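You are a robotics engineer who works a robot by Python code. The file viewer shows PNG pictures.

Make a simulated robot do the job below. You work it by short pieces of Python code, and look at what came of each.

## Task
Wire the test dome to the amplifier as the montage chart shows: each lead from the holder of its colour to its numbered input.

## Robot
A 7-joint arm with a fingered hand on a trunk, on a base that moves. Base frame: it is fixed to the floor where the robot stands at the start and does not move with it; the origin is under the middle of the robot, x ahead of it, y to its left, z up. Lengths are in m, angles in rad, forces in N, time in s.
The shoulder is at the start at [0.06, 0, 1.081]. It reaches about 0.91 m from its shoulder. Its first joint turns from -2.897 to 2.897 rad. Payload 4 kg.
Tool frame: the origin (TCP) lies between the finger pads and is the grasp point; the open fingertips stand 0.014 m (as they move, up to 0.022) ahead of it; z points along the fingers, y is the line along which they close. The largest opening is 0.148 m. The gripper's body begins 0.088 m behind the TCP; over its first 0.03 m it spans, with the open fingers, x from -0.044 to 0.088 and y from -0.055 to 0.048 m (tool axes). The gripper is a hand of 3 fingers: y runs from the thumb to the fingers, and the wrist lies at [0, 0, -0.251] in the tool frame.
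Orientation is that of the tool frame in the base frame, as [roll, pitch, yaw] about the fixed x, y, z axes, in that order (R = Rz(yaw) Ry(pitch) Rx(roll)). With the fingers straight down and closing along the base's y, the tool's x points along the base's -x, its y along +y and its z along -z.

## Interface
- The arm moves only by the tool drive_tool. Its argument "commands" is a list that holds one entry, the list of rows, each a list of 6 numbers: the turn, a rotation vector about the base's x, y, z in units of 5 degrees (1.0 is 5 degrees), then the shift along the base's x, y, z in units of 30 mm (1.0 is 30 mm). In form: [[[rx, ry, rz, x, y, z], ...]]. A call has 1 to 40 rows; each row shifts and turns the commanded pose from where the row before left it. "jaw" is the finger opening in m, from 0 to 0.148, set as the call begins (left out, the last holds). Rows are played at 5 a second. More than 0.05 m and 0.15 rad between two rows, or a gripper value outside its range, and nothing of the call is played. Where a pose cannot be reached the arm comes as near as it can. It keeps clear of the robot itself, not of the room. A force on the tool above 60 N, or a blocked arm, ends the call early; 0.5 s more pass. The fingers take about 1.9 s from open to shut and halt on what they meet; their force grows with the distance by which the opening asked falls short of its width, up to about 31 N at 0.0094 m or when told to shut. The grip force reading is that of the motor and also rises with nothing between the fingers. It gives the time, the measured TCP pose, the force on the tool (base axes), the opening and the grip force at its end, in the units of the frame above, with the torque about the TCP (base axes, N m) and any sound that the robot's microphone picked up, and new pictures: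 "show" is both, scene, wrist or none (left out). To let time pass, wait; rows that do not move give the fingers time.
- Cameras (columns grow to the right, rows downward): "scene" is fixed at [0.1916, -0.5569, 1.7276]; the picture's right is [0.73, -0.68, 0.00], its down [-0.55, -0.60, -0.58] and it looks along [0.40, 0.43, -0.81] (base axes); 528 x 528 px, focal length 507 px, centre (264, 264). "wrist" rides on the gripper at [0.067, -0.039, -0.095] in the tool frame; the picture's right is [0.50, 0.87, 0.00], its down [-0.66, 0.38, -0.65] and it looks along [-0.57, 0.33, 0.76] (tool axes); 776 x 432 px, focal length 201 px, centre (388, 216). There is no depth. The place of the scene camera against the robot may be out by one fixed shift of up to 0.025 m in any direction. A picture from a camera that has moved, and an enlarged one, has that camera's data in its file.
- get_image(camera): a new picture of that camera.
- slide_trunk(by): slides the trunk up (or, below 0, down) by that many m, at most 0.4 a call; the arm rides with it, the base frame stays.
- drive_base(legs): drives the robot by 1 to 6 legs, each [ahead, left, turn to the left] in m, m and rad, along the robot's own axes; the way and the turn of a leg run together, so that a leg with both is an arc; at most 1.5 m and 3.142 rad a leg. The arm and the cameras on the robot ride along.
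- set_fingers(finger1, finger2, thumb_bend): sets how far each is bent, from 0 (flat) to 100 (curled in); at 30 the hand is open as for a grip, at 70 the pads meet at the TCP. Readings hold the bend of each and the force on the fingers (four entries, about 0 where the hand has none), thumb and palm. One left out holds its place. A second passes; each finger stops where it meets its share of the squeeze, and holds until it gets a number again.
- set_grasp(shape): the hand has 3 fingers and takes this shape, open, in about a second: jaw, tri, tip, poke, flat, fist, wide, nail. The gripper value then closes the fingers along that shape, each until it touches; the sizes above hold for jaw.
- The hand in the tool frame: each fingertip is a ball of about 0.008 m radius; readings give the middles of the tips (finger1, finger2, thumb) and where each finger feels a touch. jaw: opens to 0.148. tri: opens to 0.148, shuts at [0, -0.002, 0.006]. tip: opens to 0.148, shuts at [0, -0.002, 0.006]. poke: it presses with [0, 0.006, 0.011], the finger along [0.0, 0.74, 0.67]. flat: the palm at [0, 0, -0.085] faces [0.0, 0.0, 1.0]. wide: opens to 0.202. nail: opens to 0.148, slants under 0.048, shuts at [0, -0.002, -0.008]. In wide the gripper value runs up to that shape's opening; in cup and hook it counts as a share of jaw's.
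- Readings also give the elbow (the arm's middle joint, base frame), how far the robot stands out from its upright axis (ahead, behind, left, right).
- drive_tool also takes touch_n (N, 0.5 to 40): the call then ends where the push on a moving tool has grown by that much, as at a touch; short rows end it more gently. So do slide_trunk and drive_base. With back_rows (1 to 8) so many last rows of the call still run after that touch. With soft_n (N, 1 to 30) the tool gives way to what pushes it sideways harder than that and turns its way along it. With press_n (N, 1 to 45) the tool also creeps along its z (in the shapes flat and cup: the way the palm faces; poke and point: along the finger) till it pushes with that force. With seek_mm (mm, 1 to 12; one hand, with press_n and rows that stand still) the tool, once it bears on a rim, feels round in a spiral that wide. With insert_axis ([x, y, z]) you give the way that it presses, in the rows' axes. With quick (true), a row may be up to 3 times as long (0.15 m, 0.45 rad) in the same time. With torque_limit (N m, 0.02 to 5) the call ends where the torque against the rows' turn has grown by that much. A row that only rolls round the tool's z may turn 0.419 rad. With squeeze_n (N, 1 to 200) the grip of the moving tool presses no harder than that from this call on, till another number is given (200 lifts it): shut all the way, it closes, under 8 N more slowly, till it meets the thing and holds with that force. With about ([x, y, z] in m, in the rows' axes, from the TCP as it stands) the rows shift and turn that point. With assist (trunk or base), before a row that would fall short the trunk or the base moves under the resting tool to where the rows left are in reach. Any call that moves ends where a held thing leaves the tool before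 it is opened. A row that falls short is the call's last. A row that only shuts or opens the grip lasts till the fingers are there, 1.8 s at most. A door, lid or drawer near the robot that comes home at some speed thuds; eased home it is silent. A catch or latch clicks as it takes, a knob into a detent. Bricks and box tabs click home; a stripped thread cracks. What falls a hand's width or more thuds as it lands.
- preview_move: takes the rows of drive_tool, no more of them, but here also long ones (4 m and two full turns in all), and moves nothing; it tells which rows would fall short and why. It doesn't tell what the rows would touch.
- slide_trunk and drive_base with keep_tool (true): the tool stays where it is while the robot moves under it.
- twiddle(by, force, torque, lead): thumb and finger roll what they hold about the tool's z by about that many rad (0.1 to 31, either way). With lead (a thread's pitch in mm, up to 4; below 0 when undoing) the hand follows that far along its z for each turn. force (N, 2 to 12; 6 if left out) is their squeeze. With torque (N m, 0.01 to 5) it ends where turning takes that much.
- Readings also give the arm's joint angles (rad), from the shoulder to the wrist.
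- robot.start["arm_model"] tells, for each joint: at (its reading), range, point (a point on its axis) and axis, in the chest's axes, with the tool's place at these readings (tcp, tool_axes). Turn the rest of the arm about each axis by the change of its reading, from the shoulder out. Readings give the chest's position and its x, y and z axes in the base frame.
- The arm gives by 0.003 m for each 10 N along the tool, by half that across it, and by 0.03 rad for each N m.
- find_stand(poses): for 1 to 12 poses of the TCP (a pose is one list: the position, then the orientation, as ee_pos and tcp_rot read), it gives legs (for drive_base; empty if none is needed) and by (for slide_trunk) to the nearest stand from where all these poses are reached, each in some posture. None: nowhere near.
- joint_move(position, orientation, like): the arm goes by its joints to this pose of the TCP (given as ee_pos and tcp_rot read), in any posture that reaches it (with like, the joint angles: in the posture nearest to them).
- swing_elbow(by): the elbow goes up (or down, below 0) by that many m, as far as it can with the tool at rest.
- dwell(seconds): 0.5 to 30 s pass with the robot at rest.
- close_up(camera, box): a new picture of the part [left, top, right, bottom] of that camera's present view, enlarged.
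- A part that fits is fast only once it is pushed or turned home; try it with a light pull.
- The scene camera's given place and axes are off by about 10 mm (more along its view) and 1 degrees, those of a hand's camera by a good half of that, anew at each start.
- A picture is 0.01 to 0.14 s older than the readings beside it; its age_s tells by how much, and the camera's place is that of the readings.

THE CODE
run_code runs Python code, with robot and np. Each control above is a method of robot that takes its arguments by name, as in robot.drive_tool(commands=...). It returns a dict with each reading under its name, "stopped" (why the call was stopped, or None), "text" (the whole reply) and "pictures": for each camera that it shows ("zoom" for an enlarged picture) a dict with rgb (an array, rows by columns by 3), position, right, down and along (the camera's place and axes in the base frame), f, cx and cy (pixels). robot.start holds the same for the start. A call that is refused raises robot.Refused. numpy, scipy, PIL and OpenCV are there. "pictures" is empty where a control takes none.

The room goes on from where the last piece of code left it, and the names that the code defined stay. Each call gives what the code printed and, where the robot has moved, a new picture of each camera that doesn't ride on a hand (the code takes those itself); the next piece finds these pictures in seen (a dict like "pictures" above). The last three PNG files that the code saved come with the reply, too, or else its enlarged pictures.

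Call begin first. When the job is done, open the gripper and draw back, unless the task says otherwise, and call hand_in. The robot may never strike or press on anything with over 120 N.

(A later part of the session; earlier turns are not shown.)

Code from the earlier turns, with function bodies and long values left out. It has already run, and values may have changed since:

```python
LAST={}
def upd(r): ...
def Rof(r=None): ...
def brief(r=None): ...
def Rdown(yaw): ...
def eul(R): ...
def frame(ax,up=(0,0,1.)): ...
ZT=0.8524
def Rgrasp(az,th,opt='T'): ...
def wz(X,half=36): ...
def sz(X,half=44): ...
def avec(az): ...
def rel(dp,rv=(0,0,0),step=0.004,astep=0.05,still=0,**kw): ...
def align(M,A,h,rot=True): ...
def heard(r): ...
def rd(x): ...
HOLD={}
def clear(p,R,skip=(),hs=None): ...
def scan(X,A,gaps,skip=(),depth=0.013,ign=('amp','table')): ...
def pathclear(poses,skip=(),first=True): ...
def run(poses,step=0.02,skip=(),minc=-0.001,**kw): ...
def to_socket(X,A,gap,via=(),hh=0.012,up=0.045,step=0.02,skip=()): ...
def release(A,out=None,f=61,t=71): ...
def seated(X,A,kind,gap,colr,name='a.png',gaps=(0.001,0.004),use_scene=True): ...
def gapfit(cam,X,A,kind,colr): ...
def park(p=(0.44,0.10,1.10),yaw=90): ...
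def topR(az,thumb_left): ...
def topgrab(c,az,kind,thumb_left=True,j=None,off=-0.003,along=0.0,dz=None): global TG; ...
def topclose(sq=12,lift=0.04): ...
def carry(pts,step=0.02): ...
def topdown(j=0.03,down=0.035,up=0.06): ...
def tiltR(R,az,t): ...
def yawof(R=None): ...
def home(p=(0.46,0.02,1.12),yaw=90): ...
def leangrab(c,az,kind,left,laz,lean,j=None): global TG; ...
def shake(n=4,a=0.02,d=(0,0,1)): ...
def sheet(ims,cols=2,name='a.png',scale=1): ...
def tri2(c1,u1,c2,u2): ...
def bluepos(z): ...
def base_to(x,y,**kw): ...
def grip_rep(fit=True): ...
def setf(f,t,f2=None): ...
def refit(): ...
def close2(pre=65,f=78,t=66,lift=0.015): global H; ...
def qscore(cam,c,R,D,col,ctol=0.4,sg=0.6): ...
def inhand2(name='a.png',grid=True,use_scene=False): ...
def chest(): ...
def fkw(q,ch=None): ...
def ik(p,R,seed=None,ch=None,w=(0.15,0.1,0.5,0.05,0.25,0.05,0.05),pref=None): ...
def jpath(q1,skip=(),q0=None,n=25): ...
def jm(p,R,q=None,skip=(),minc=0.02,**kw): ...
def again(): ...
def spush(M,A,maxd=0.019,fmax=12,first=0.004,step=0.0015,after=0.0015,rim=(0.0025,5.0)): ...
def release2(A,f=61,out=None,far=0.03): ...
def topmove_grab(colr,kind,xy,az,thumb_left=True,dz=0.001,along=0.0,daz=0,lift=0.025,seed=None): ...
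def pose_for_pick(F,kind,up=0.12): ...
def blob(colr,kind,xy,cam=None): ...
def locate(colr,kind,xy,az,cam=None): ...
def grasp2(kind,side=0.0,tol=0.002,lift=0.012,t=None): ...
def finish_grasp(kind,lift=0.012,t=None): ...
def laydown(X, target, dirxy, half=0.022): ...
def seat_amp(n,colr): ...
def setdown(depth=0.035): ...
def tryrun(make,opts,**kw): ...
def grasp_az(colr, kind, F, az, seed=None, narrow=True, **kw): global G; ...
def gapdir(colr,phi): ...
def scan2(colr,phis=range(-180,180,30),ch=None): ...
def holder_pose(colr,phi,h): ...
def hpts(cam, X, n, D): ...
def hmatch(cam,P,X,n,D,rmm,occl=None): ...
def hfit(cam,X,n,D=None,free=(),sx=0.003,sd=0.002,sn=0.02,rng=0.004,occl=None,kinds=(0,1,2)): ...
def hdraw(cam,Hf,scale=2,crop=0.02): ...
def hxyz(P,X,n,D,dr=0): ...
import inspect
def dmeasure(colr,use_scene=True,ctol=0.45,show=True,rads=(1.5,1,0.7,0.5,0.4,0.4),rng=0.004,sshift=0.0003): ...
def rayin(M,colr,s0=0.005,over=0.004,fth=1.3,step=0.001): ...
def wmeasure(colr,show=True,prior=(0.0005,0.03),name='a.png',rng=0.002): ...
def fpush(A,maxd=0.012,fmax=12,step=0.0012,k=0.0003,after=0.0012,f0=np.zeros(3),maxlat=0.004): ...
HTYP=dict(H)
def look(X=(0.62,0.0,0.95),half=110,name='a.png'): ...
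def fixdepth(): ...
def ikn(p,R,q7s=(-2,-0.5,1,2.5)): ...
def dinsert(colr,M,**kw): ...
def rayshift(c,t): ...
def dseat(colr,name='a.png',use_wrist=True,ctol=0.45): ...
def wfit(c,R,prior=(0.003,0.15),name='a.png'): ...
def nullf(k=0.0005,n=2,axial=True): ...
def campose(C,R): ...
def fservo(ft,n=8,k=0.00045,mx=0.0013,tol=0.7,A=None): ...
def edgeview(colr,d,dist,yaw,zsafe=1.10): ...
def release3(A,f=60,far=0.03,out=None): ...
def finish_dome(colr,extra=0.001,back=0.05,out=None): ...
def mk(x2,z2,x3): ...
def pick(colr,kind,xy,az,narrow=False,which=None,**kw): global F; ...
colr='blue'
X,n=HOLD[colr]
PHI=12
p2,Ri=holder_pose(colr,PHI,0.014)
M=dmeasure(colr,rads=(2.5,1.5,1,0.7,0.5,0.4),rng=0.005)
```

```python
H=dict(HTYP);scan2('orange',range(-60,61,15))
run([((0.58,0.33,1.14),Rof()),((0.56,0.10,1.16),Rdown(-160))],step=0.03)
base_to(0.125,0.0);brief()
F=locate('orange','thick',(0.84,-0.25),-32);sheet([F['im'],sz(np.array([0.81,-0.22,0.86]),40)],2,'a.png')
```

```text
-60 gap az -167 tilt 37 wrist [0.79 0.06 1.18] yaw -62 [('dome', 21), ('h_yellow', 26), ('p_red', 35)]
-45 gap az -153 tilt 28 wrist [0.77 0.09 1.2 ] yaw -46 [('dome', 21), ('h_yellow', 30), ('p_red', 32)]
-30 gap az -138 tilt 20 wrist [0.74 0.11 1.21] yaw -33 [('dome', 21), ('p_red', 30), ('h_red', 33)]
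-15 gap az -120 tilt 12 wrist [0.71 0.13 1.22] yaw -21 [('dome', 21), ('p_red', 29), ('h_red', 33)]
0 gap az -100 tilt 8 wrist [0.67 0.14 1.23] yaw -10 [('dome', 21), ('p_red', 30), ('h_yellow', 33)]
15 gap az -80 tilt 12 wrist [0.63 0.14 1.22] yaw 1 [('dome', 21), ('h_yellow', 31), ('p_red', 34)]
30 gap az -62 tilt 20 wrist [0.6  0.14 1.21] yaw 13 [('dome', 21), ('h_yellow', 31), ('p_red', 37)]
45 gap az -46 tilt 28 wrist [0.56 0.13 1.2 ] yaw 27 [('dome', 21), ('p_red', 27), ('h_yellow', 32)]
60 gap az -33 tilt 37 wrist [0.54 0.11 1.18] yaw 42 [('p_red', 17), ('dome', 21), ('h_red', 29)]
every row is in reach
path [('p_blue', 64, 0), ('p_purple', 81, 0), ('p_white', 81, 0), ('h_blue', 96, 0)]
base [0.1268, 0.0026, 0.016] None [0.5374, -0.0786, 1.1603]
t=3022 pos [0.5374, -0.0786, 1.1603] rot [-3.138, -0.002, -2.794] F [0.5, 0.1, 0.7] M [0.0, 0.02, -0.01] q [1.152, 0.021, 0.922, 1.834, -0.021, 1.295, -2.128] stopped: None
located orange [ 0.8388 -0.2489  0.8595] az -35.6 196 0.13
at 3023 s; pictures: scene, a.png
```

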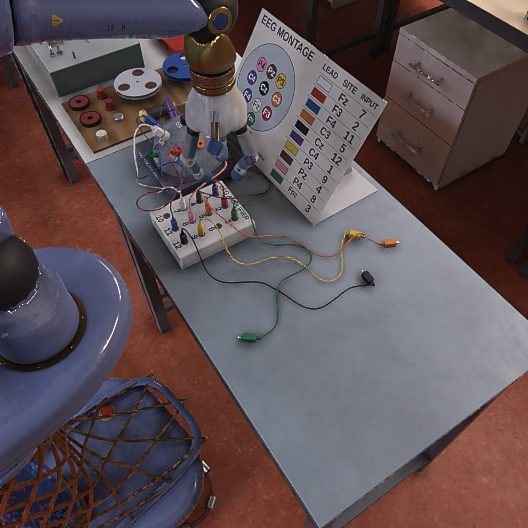

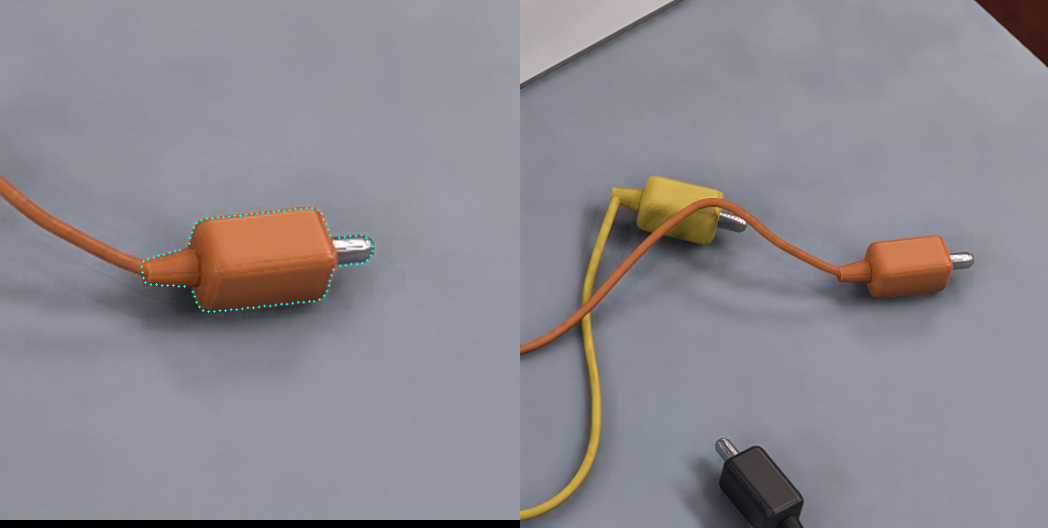

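```python
def pick_az(colr,kind,F,az,which=None,**kw):
    Fa=dict(F);Fa['R']=frame(avec(az));pg,Rg,p1,q1=pose_for_pick(Fa,kind,up=0.10);qs=ikn(p1,Rg);print(np.round(qs,2))
    q=min(qs,key=lambda q:abs(q[6])+2*abs(q[2])) if which is None else qs[which]
    grasp_az(colr,kind,F,az,seed=q,**kw)
run([((0.66,-0.17,1.10),Rgrasp(-65,20))],step=0.03)
pick_az('orange','thick',F,-48)
```

```text
every row is in reach
path [('chart', 188, 0), ('p_3', 207, 0), ('p_9', 220, 0), ('amp', 227, 0)]
[[ 0.07  0.75 -0.14  1.65 -1.68  0.48 -0.94]
 [-0.53  1.12 -1.12  1.65  1.37  0.18  2.85]
 [-0.09  0.78 -0.36  1.65 -1.59  0.36 -0.92]]
q [ 0.07  0.75 -0.14  1.65 -1.68  0.48 -0.94]
jpath [('chart', 49), ('table', 120), ('p_3', 171), ('p_2', 187)] z 0.99..1.10 mid [ 0.74 -0.24  1.04] lowest elbow/wrist 1.14
t=3027 pos [0.8201, -0.2263, 0.9906] rot [-2.18, 0.002, -2.409] F [0.2, -0.2, -0.3] M [-0.02, -0.01, 0.01] q [0.077, 0.756, -0.131, 1.644, -1.679, 0.483, -0.941] stopped: None
path [('table', -1, 1), ('chart', 31, 0), ('p_3', 89, 0), ('amp', 98, 1)]
wrist [ 0.8416 -0.2486  0.8597] az -35.8 116 0.10 diff [2.7775 0.2993 0.1275]
touch dz -2.5 xy [-0.5209  3.4199] [0.9, 1.3, 0.1, 0.0, 0.1, 0.0] [-0.2, 0.3, 2.6] [[0.0198, 0.0163, 0.0108], [-0.0205, 0.0158, 0.0105], None]
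w 0.0132 gf 19.9 bend [68.0, 68.0, 67.0] ff [17.0, 17.3, 0.0, 0.0, 9.8, 0.0] F [0.2, -0.3, 0.1] 
  tips [[0.0118, 0.0035, 0.0048], [-0.013, 0.0034, 0.0051], [-0.0003, -0.0071, 0.0012]] 
  touch [[0.0069, 0.0035, 0.0039], [-0.0084, 0.0034, 0.0054], [-0.0001, -0.0021, 0.0053]]
w 0.0131 gf 19.5 bend [68.0, 68.0, 68.0] ff [18.4, 18.7, 0.0, 0.1, 9.4, 0.0] F [0.2, -0.2, 0.3] 
  tips [[0.0118, 0.0035, 0.0048], [-0.0134, 0.0048, 0.0047], [-0.0003, -0.0071, 0.0012]] 
  touch [[0.007, 0.0043, 0.0033], [-0.008, 0.0046, 0.0054], [-0.0007, -0.0034, 0.0046]]
inhand [ 0.1877 -0.4401  7.1601] [-0.0689 -0.5697  0.819 ] fw 6.1 dn 3.7 ang 35.0 support 100 rms 0.07
  t=3040 bend [69.0, 68.0, 66.0] ff [12.3, 12.6, 2.1] w 0.0037 contacts (along, below centre) mm [(-4.8, -0.1), (-2.2, 1.0), (3.0, -4.1)]
t=3040 pos [0.8382, -0.2446, 0.8821] rot [-2.183, 0.0, -2.403] F [0.4, -0.3, -0.8] M [0.01, 0.01, -0.01] q [0.105, 1.038, -0.143, 1.497, -1.936, 0.482, -0.639] stopped: None
at 3040 s; pictures: scene, a.png, b.png
```

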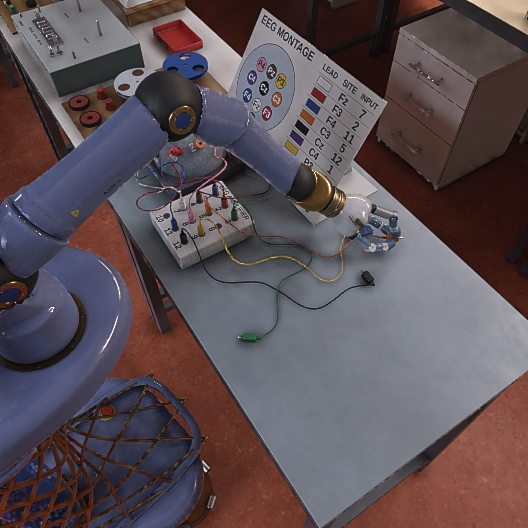

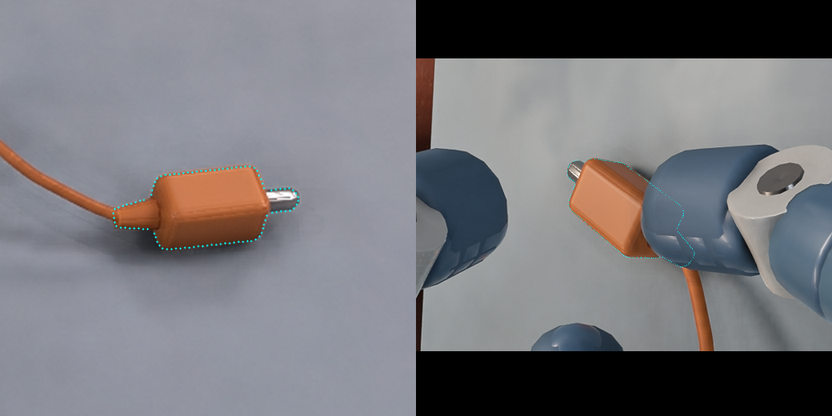

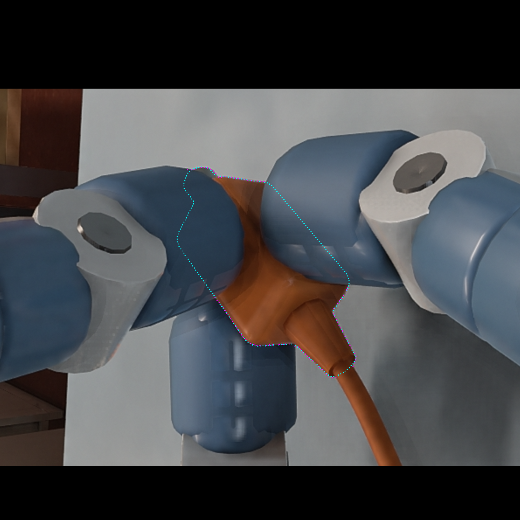

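```python
for ps_ in [((0.81,-0.24,0.94),Rgrasp(-58,55)),((0.74,-0.25,1.02),Rgrasp(-90,42)),((0.64,-0.17,1.13),Rgrasp(-135,20))]:
    run([ps_],step=0.012);print(LAST['joint angles'])
inhand2(name='b.png',grid=False,use_scene=False);fixdepth()
look()
```

```text
every row is in reach
path [('table', 15, 0), ('chart', 34, 0), ('p_3', 103, 0), ('amp', 110, 0)]
[0.065, 0.902, -0.126, 1.55, -1.557, 0.611, -0.894]
every row is in reach
path [('chart', 49, 0), ('table', 75, 0), ('p_3', 140, 0), ('p_2', 156, 0)]
[0.206, 0.792, 0.061, 1.314, -0.888, 1.107, -1.278]
every row is in reach
path [('chart', 112, 0), ('table', 158, 0), ('p_3', 217, 0), ('amp', 221, 0)]
[0.295, 0.541, 0.103, 1.239, -0.34, 1.567, -0.935]
inhand [0.3492 1.1801 7.5963] [-0.0172 -0.6308  0.7758] fw 5.1 dn 5.7 ang 39.1 support 109 rms 0.07
  t=3047 bend [68.0, 68.0, 66.0] ff [10.1, 10.1, 2.4] w 0.0016 contacts (along, below centre) mm [(-3.2, -0.4), (-2.8, -0.5), (-2.7, -3.7)]
depth fix 2.4 (xm -0.9) -> [-0.9     1.9332  9.5192]
at 3048 s; pictures: scene, b.png, a.png
```

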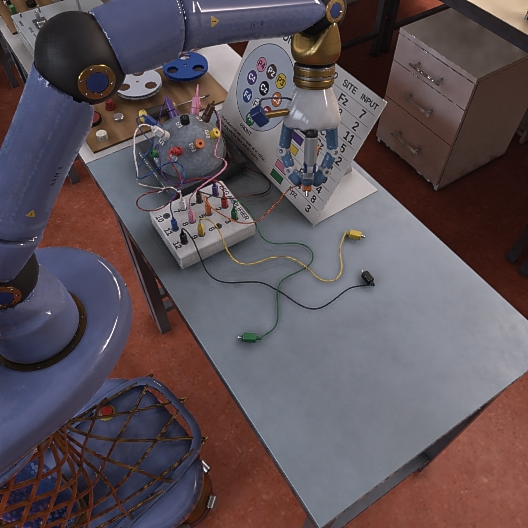

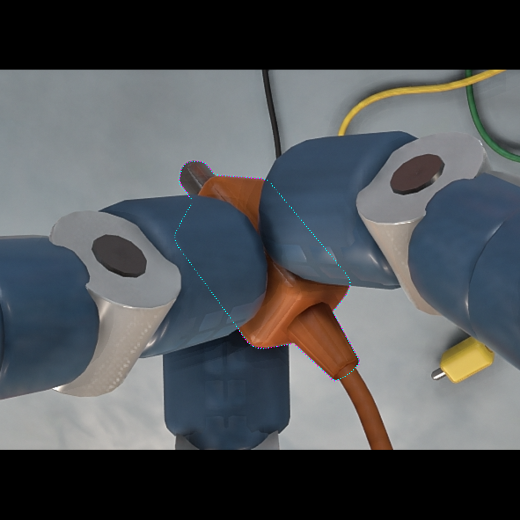

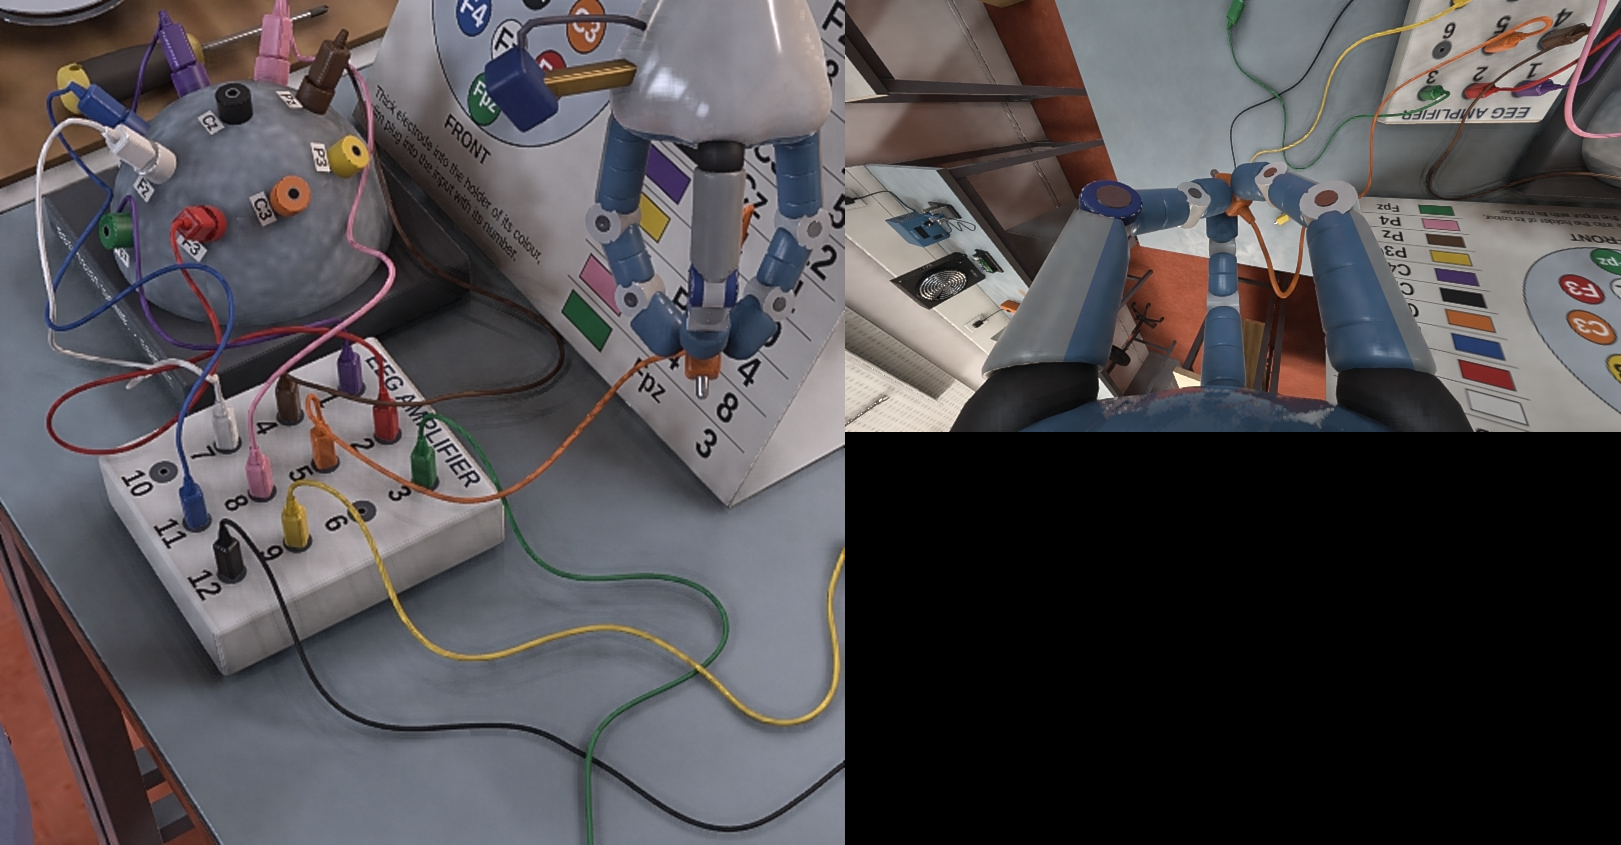

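```python
r=upd(robot.set_fingers(thumb_bend=64));grip_rep(False)
inhand2(name='b.png',grid=False,use_scene=False)
r=upd(robot.dwell(seconds=3));inhand2(name='b.png',grid=False,use_scene=False);fixdepth()
```

```text
t=3048 bend [68.0, 68.0, 64.0] ff [9.5, 9.4, 0.0] w 0.0041 contacts (along, below centre) mm [(-3.7, 0.2), (-3.1, -0.8), None]
inhand [0.4282 0.2806 7.3879] [-0.0215 -0.6328  0.774 ] fw 5.5 dn 4.9 ang 39.3 support 111 rms 0.06
  t=3048 bend [68.0, 68.0, 64.0] ff [9.5, 9.4, 0.0] w 0.0041 contacts (along, below centre) mm [(-4.1, 0.9), (-3.5, 0.0), None]
inhand [0.4196 0.285  7.4107] [-0.0214 -0.6326  0.7742] fw 5.5 dn 4.9 ang 39.3 support 110 rms 0.07
  t=3052 bend [68.0, 68.0, 64.0] ff [9.5, 9.4, 0.1] w 0.0041 contacts (along, below centre) mm [(-3.6, 0.7), (-3.3, -0.7), None]
depth fix 3.2 (xm -1.2) -> [-1.25    1.2701  9.9789]
at 3052 s; pictures: scene, b.png
```

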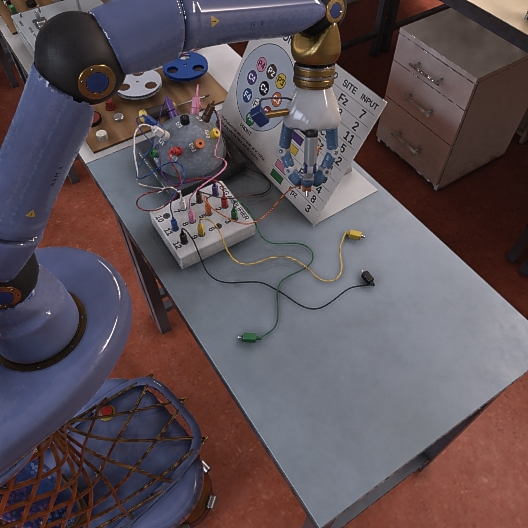

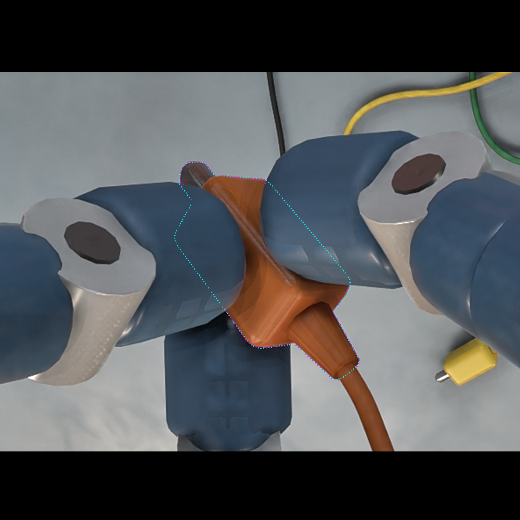

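```python
H['c']=(H['c']+fixdepth())/2
colr='orange';X,n=HOLD[colr];A=-n;PHI=15
p1,Ri=holder_pose(colr,PHI,0.045);print(p1,eul(Ri))
run([((0.60,-0.13,1.15),Rgrasp(180,15)),((0.63,-0.09,1.17),Rgrasp(135,12)),((0.67,0.0,1.21),Rgrasp(105,10)),((0.70,0.12,1.21),Ri)],step=0.012);brief();grip_rep(False)
look((0.64,0.05,1.0))
```

```text
depth fix 3.2 (xm -1.2) -> [-1.25    1.2701  9.9789]
[0.669  0.1359 1.0172] [-3.106076100892502, -0.20256206249030084, 0.020537560556014967]
every row is in reach
path [('chart', 213, 0), ('p_3', 225, 0), ('p_brown', 232, 3), ('p_red', 237, 3)]
t=3061 pos [0.7008, 0.118, 1.2119] rot [-3.106, -0.203, 0.029] F [-0.2, -0.4, 0.3] M [0.02, 0.02, 0.03] q [-0.307, 0.358, -0.145, 1.244, 0.054, 1.337, 1.721] stopped: None
  t=3061 bend [68.0, 68.0, 64.0] ff [9.6, 9.5, 0.0] w 0.0041 contacts (along, below centre) mm [(-3.6, -1.1), (-3.6, -1.5), None]
at 3061 s; pictures: scene, a.png
```

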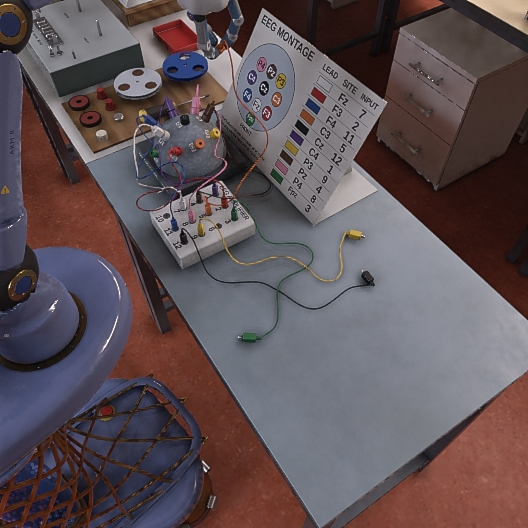

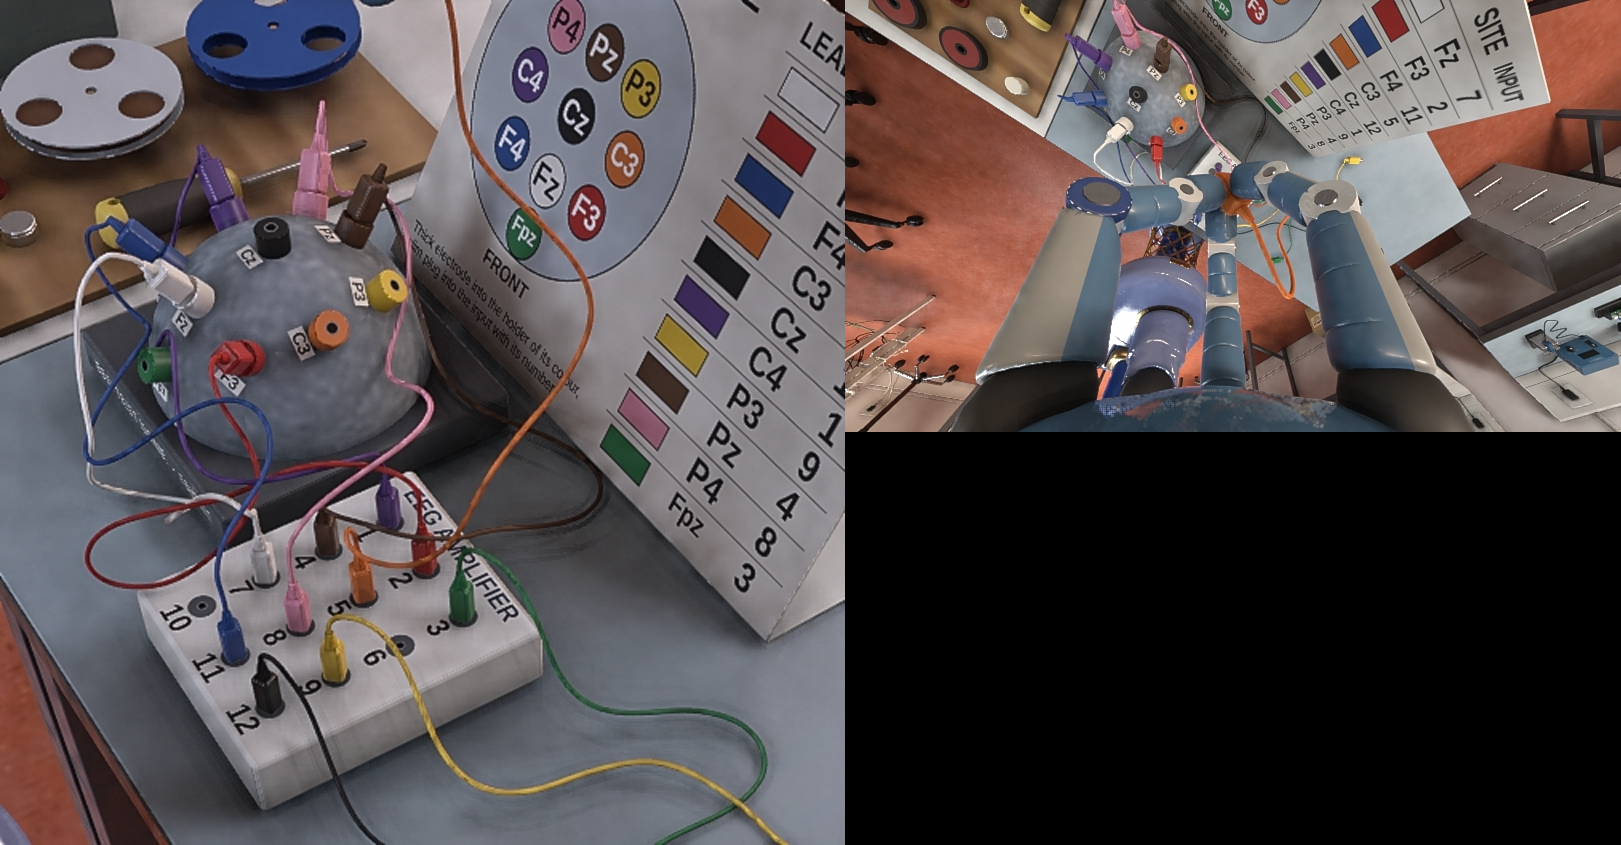

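```python
run([((0.72,0.13,1.10),Ri),((0.69,0.13,1.04),Ri),(p1,Ri)],step=0.010,skip=(colr,));brief();grip_rep(False)
look((0.66,0.10,0.97),80)
```

```text
every row is in reach
path [('p_1', 70, 2), ('p_red', 71, 2), ('dome', 75, 2), ('p_4', 81, 2)]
t=3067 pos [0.6689, 0.1381, 1.0175] rot [-3.107, -0.203, 0.021] F [0.0, 0.0, 0.0] M [0.02, 0.01, -0.01] q [-0.374, 0.408, -0.138, 1.789, 0.059, 0.744, 1.773] stopped: None
  t=3067 bend [68.0, 68.0, 64.0] ff [9.6, 9.7, 0.1] w 0.0041 contacts (along, below centre) mm [(-3.6, -1.6), (-3.1, -1.5), None]
at 3067 s; pictures: scene, a.png
```

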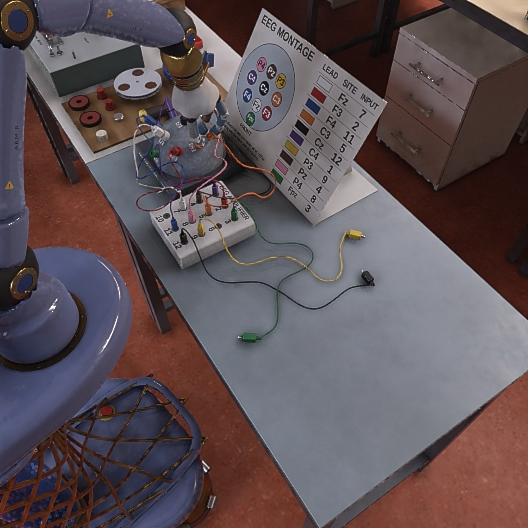

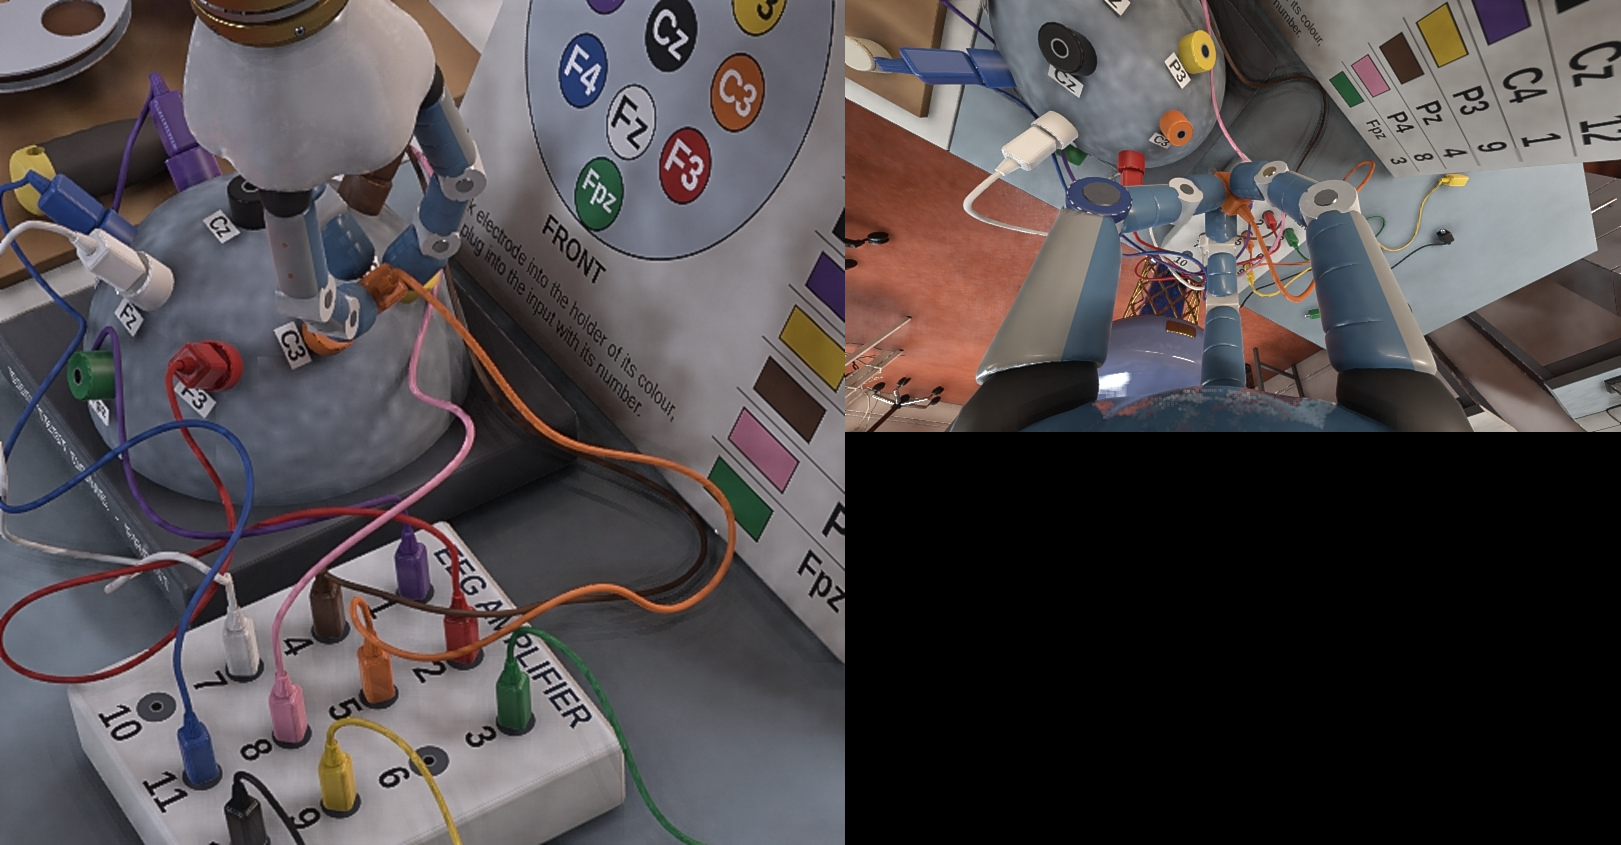

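```python
p2,Ri=holder_pose(colr,PHI,0.014);run([(p2,Ri)],step=0.006,skip=(colr,))
print(H['c'],H['R'][:,0]);Hk=dict(H)
M=dmeasure(colr,rads=(2,1.5,1,0.7,0.5,0.4),rng=0.005)
```

```text
every row is in reach
path [('dome', 44, 0), ('p_red', 48, 0), ('h_yellow', 52, 0), ('h_red', 56, 0)]
[-0.0004  0.0008  0.0087] [-0.0214 -0.6326  0.7742]
holder shift [-0.4 -0.3  0.1] sup 97 
 h 13.0 lat [ 1.291  -0.0861  0.1263] tilt 4.1 inhand [-0.3221  0.5839  8.9242] [ 0.015  -0.6807  0.7324] n [112, 71] rms 0.09
at 3069 s; pictures: scene, a.png
```

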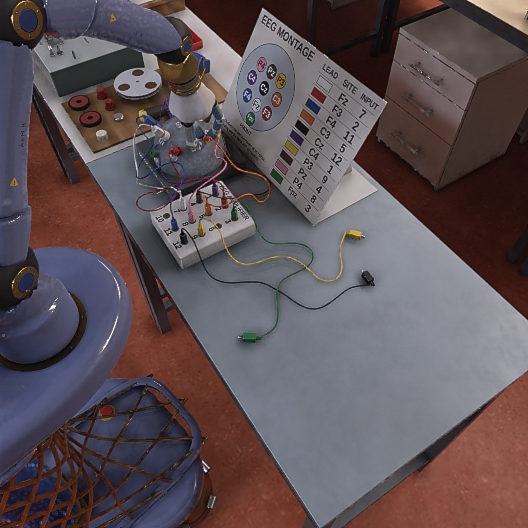

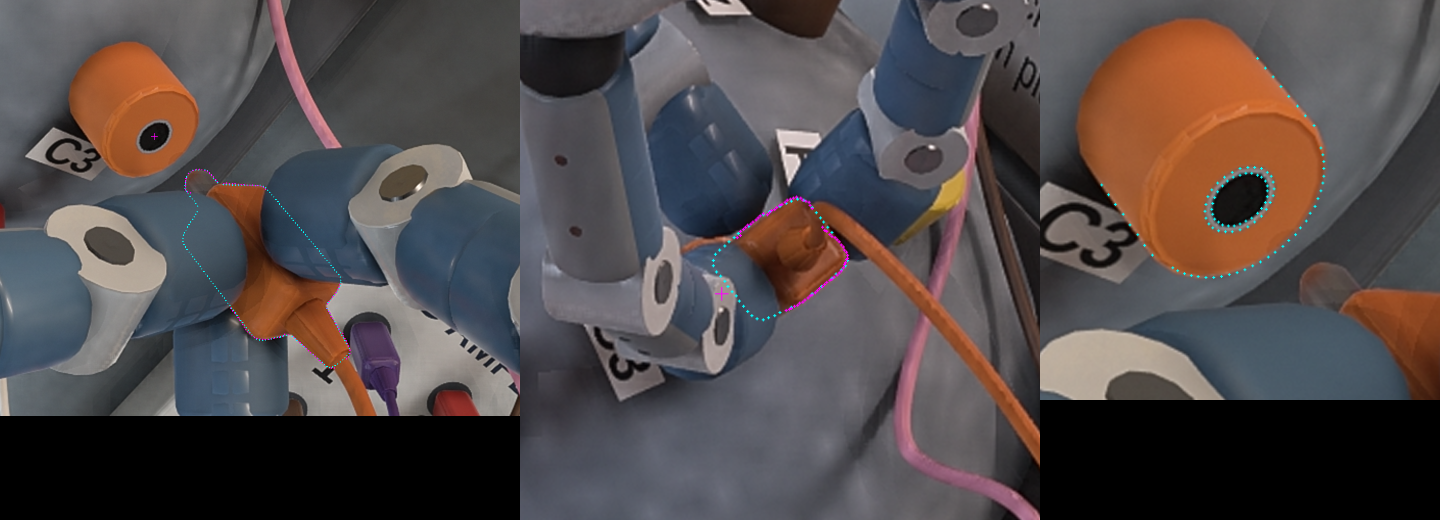

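```python
src=inspect.getsource(dmeasure).replace("sshift=0.0003):","sshift=0.0003,prior=(0.002,0.15)):").replace("ctol=ctol,prior=(0.002,0.15))","ctol=ctol,prior=prior)");exec(src)
H.update(Hk);M=dmeasure(colr,prior=(0.002,0.004),show=False)
H.update(c=M['c'],R=M['R']);align(M,A,0.004);M=dmeasure(colr,prior=(0.002,0.004));H.update(c=M['c'],R=M['R'])
```

```text
holder shift [-0.4 -0.3  0.1] sup 98 
 h 12.9 lat [ 0.6631 -1.3274 -1.0831] tilt 0.1 inhand [-0.4353  0.7796  9.1482] [-0.0204 -0.6346  0.7725] n [109, 72] rms 0.13
holder shift [-0.5 -0.5  0.2] sup 70 
 h 4.5 lat [1.7204 0.3506 0.5846] tilt 0.5 inhand [-0.6781  0.9461  9.4191] [-0.0204 -0.6371  0.7705] n [109, 72] rms 0.13
at 3070 s; pictures: scene, a.png
```

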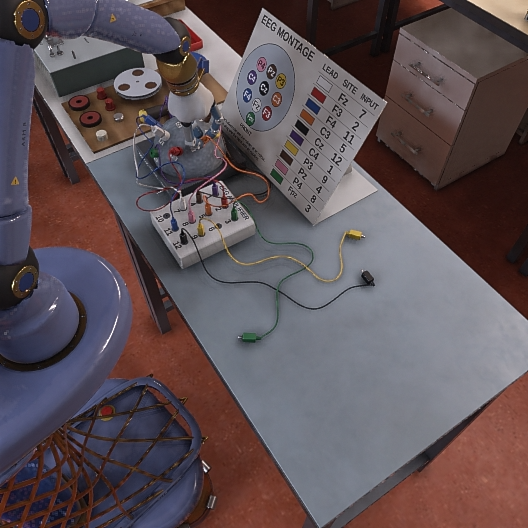

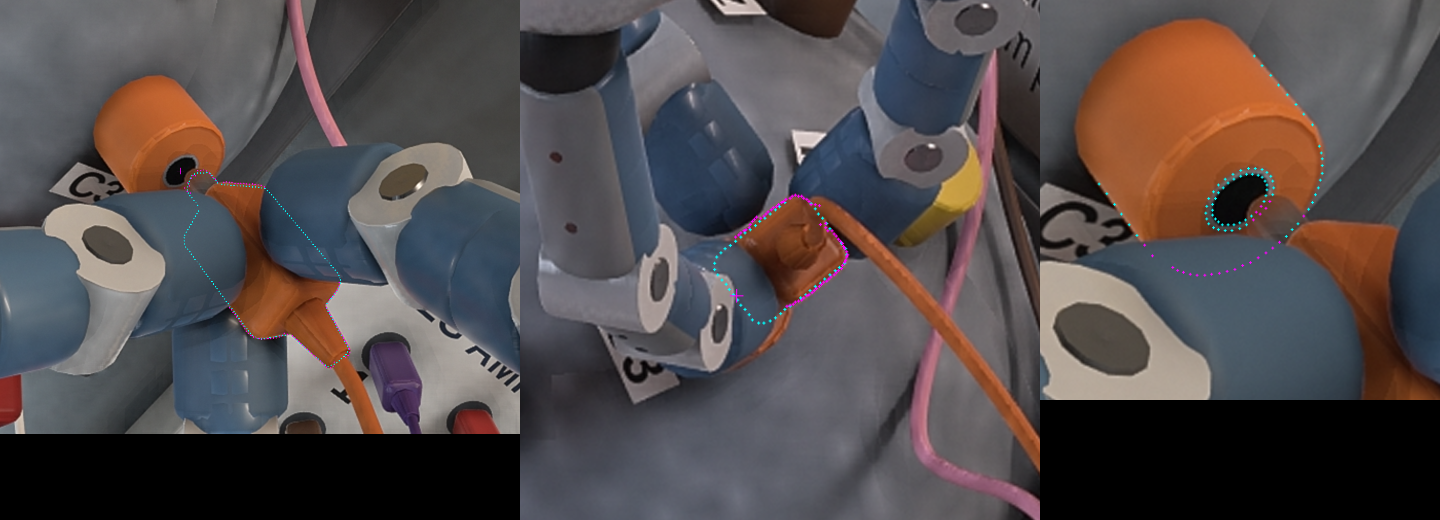

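```python
align(M,A,-0.001,rot=False)
ok=fpush(A,maxd=0.015,fmax=11,step=0.0015,after=0.0015);print(ok);grip_rep(False)
z,b=wz(X+n*0.01,50);sheet([z,sz(X+n*0.01,24)],2,'b.png')
```

```text
d 1.7 fa 1.8 fl [1.3 0.1 0.3] [10.5, 9.5, 0.0] [] 
d 2.4 fa 3.5 fl [ 0.5 -0.1 -0. ] [10.4, 10.0, 0.0] [] 
d 3.1 fa 3.7 fl [ 0.7 -0.   0.1] [10.6, 10.1, 0.1] [] 
d 4.1 fa 6.5 fl [0.2 0.3 0.3] [11.2, 10.7, 0.0] [] 
d 5.7 fa 7.5 fl [0.1 0.1 0.1] [11.4, 11.1, 0.0] [] 
d 7.5 fa 6.4 fl [0.1 0.4 0.3] [11.2, 11.1, 0.0] ['heard: snap'] 
after d 8.7 fa 6.0 []
True
  t=3079 bend [68.0, 68.0, 64.0] ff [11.5, 10.7, 0.1] w 0.0045 contacts (along, below centre) mm [(-4.9, -1.1), (-3.0, -1.9), None]
at 3079 s; pictures: scene, b.png
```

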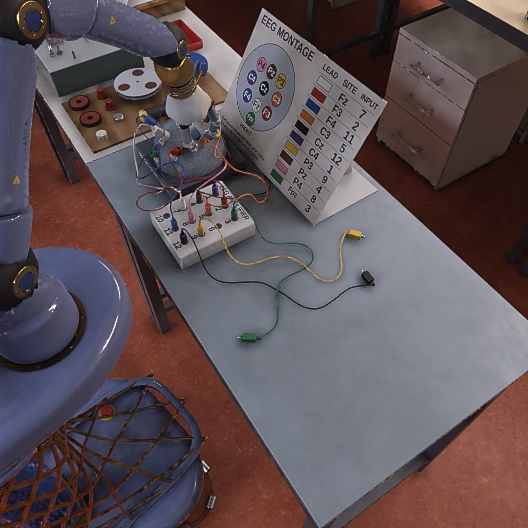

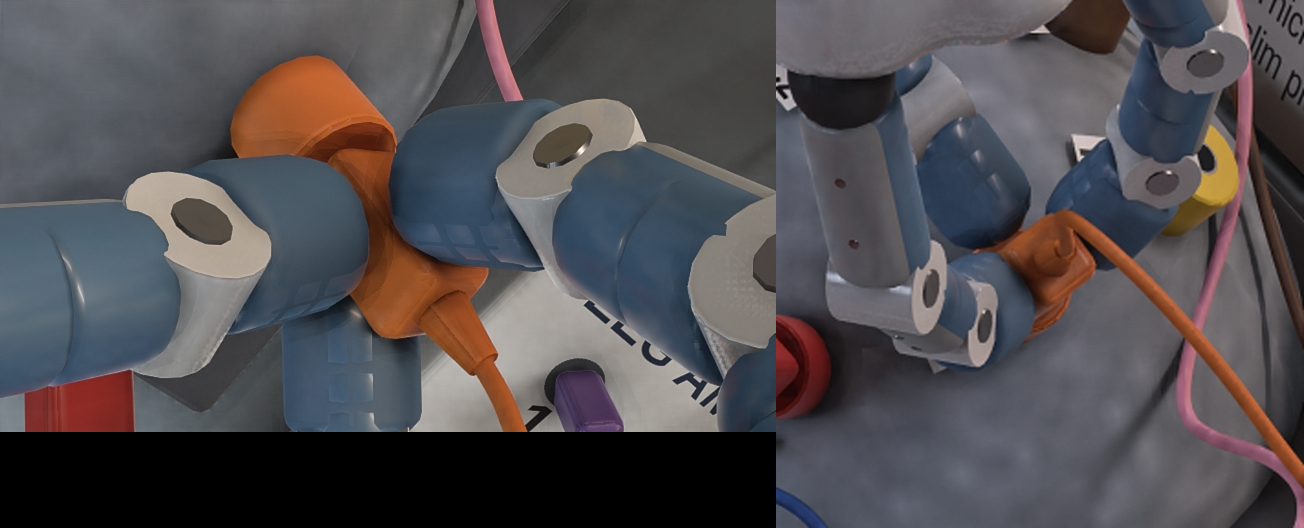

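```python
def bottom(A,f=9.2,n=5):
    for i in range(n):
        r=rel(A*0.001,step=0.001,still=3);fv=np.array(r['mean force']);fa=-(fv@A);print('press %.1f'%fa,np.round(fv+A*fa,1),heard(r))
        if fa>f: break
bottom(A);finish_dome('orange',extra=0)
```

```text
press 7.7 [0.3 0.7 0.7] []
press 8.0 [0.9 0.4 0.5] []
press 9.2 [0.2 0.5 0.5] []
press 11.4 [0.5 0.6 0.6] []
unloaded 11.4 -> [0.13, -2.56, 4.74] []
[60.0, 60.0, 60.0] [0.0, 0.0, 0.0, 0.0, 0.0, 0.0] [0.2, -0.1, -0.9] [] [0.0001, -0.0275, 0.0064]
[1.1, 0.5, 0.3] None []
[-0.4, -0.4, 1.1] None []
every row is in reach
path [('p_red', 43, 0), ('dome', 53, 0), ('h_red', 56, 0), ('h_black', 62, 0)]
orange gap -1.4 score 0.58
orange gap -1.0 score 0.16
at 3091 s; pictures: scene, a.png
```

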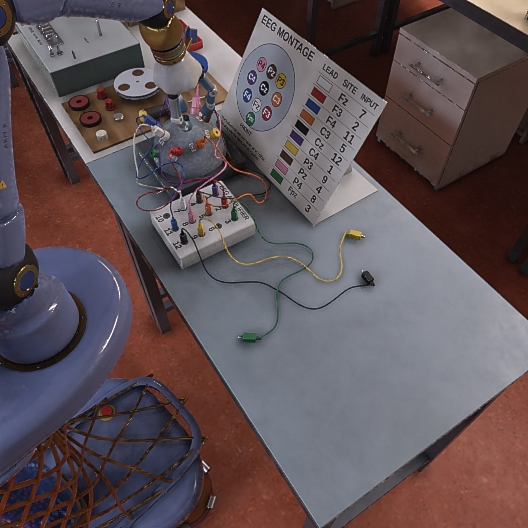

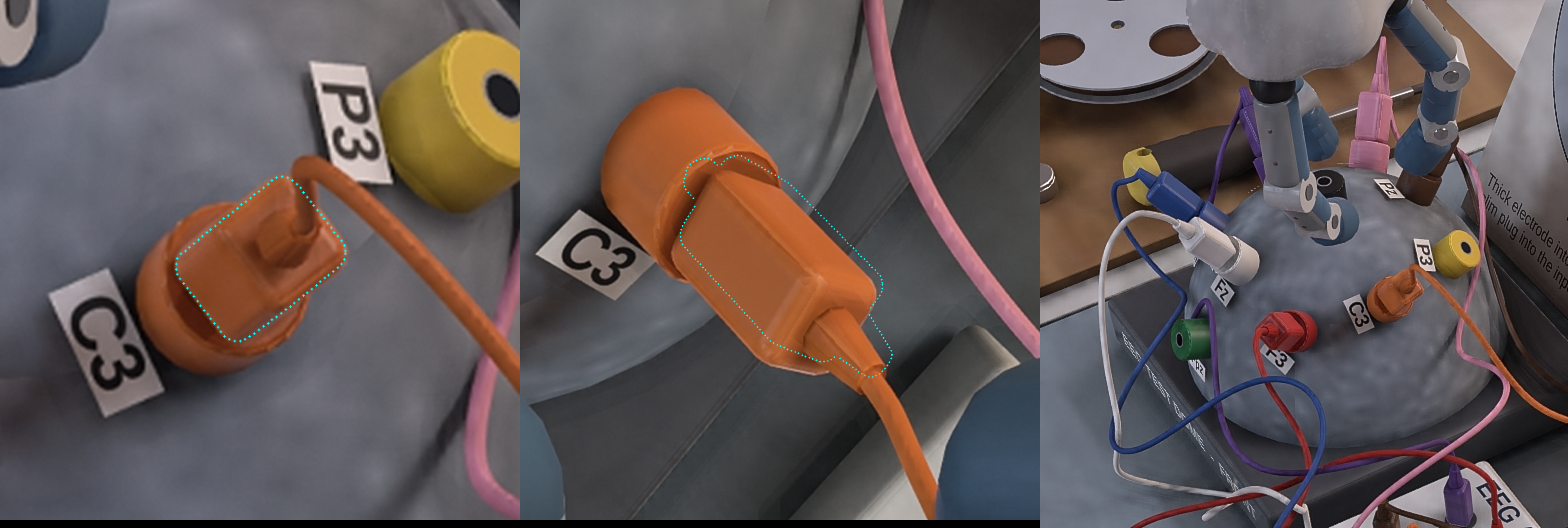

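```python
H=dict(HTYP);scan2('yellow',range(-45,46,15))
run([((0.66,0.10,1.13),Rof()),((0.60,-0.06,1.14),Rdown(60)),((0.60,-0.15,1.14),Rdown(130)),((0.60,-0.15,1.14),Rdown(190))],step=0.03);brief()
F=locate('yellow','thick',(0.803,-0.183),-65);sheet([F['im']],1,'a.png')
for az in (-65,-60,-55,-50,-45,-40):
    Fa=dict(F);Fa['R']=frame(avec(az));pg,Rg,p1,q1=pose_for_pick(Fa,'thick',up=0.10);ph=p1-[0,0,0.1]
    print(az,[sorted((round(float(v)*1e3),k) for k,v in clear(p,Rg).items() if k!='table')[:2] for p in (pg,ph,p1)])
```

```text
-45 gap az -110 tilt 30 wrist [0.87 0.18 1.19] yaw 0 [('p_brown', 2), ('dome', 21), ('h_brown', 24)]
-30 gap az -94 tilt 22 wrist [0.83 0.17 1.2 ] yaw 13 [('p_brown', 13), ('dome', 21), ('p_orange', 26)]
-15 gap az -76 tilt 15 wrist [0.8  0.16 1.21] yaw 25 [('dome', 21), ('p_brown', 24), ('p_orange', 28)]
0 gap az -55 tilt 11 wrist [0.76 0.14 1.22] yaw 35 [('dome', 21), ('p_orange', 32), ('p_brown', 33)]
15 gap az -34 tilt 15 wrist [0.74 0.12 1.21] yaw 46 [('dome', 21), ('p_brown', 31), ('p_orange', 34)]
30 gap az -15 tilt 22 wrist [0.71 0.09 1.2 ] yaw 57 [('dome', 21), ('p_orange', 24), ('p_brown', 27)]
45 gap az 0 tilt 30 wrist [0.7  0.06 1.19] yaw 70 [('p_orange', 14), ('dome', 21), ('p_brown', 25)]
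every row is in reach
path [('p_orange', 62, 0), ('p_red', 82, 0), ('h_orange', 93, 0), ('h_black', 101, 0)]
t=3102 pos [0.6014, -0.152, 1.1392] rot [3.139, -0.002, -2.964] F [0.0, -0.1, 0.7] M [0.01, 0.0, -0.01] q [0.38, 0.265, 0.007, 1.583, 0.0, 1.297, -2.107] stopped: None
located yellow [ 0.8029 -0.1831  0.8596] az -60.9 203 0.12
-65 [[(-10, 'chart'), (69, 'p_3')], [(-8, 'chart'), (72, 'p_2')], [(17, 'chart'), (142, 'p_orange')]]
-60 [[(-10, 'chart'), (57, 'p_3')], [(-10, 'chart'), (64, 'p_2')], [(22, 'chart'), (140, 'p_3')]]
-55 [[(-8, 'chart'), (49, 'p_3')], [(-10, 'chart'), (57, 'p_3')], [(26, 'chart'), (137, 'p_3')]]
-50 [[(-6, 'chart'), (44, 'p_3')], [(-8, 'chart'), (51, 'p_3')], [(31, 'chart'), (136, 'p_3')]]
-45 [[(-2, 'chart'), (43, 'p_3')], [(-3, 'chart'), (50, 'p_3')], [(35, 'chart'), (135, 'p_3')]]
-40 [[(3, 'chart'), (46, 'p_3')], [(2, 'chart'), (54, 'p_3')], [(39, 'chart'), (136, 'p_3')]]
at 3101 s; pictures: scene, a.png
```

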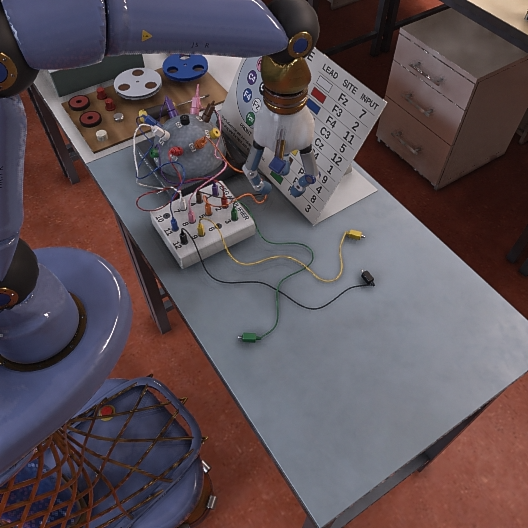

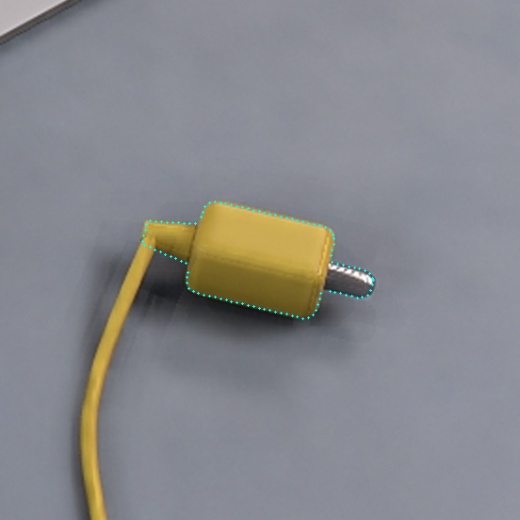

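```python
R=topR(-61,False);print(sorted((round(float(v)*1e3),k) for k,v in clear(np.array([0.803,-0.183,ZT+0.0145]),R).items())[:3])
p=np.array([0.803,-0.183,ZT+0.13]);qs=ikn(p,R);print(np.round(qs,2))
run([((0.62,-0.17,1.12),Rdown(100)),((0.65,-0.19,1.10),Rdown(10)),((0.70,-0.20,1.06),R)],step=0.03);brief()
F=topmove_grab('yellow','thick',(0.803,-0.183),-61,thumb_left=False,seed=np.array(LAST['joint angles']))
```

```text
[(0, 'table'), (23, 'chart'), (140, 'amp')]
[[ 0.31  1.12  0.    0.58 -0.    1.44 -0.8 ]]
every row is in reach
path [('chart', 160, 2), ('table', 193, 2), ('p_3', 217, 2), ('amp', 219, 2)]
t=3114 pos [0.7019, -0.2007, 1.0598] rot [3.141, 0.006, 2.086] F [0.2, -0.3, 0.8] M [0.0, 0.0, 0.02] q [0.358, 0.656, -0.063, 1.218, 0.04, 1.264, -0.922] stopped: None
located yellow [ 0.8029 -0.1831  0.8596] az -61.0 203 0.12
q [ 0.31  1.12  0.    0.58 -0.    1.43 -0.8 ]
jpath [('chart', 41), ('table', 115), ('amp', 211), ('p_3', 211)] z 0.98..1.06 mid [ 0.76 -0.2   1.03] lowest elbow/wrist 1.23
t=3117 pos [0.8019, -0.1827, 0.9832] rot [-3.139, -0.003, 2.076] F [0.4, 0.4, -0.2] M [0.0, 0.02, 0.0] q [0.295, 1.124, -0.049, 0.581, 0.045, 1.438, -0.813] stopped: None
every row is in reach
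down [ 0.5804 -0.987   0.    ] [0.0, 0.0, 0.0, 0.0, 0.0, 0.0] None
w 0.0208 gf 8.3 bend [67.0, 69.0, 64.0] ff [6.3, 3.3, 0.0, 0.0, 9.9, 0.0] F [0.2, 0.0, -0.2] 
  tips [[0.0106, 0.0091, 0.0042], [-0.0101, 0.0073, 0.0028], [0.0012, -0.0174, 0.0046]] 
  touch [[0.0075, 0.0038, 0.0049], [-0.0092, 0.0015, 0.004], [-0.001, -0.0126, 0.0053]]
at 3127 s; pictures: scene, a.png
```

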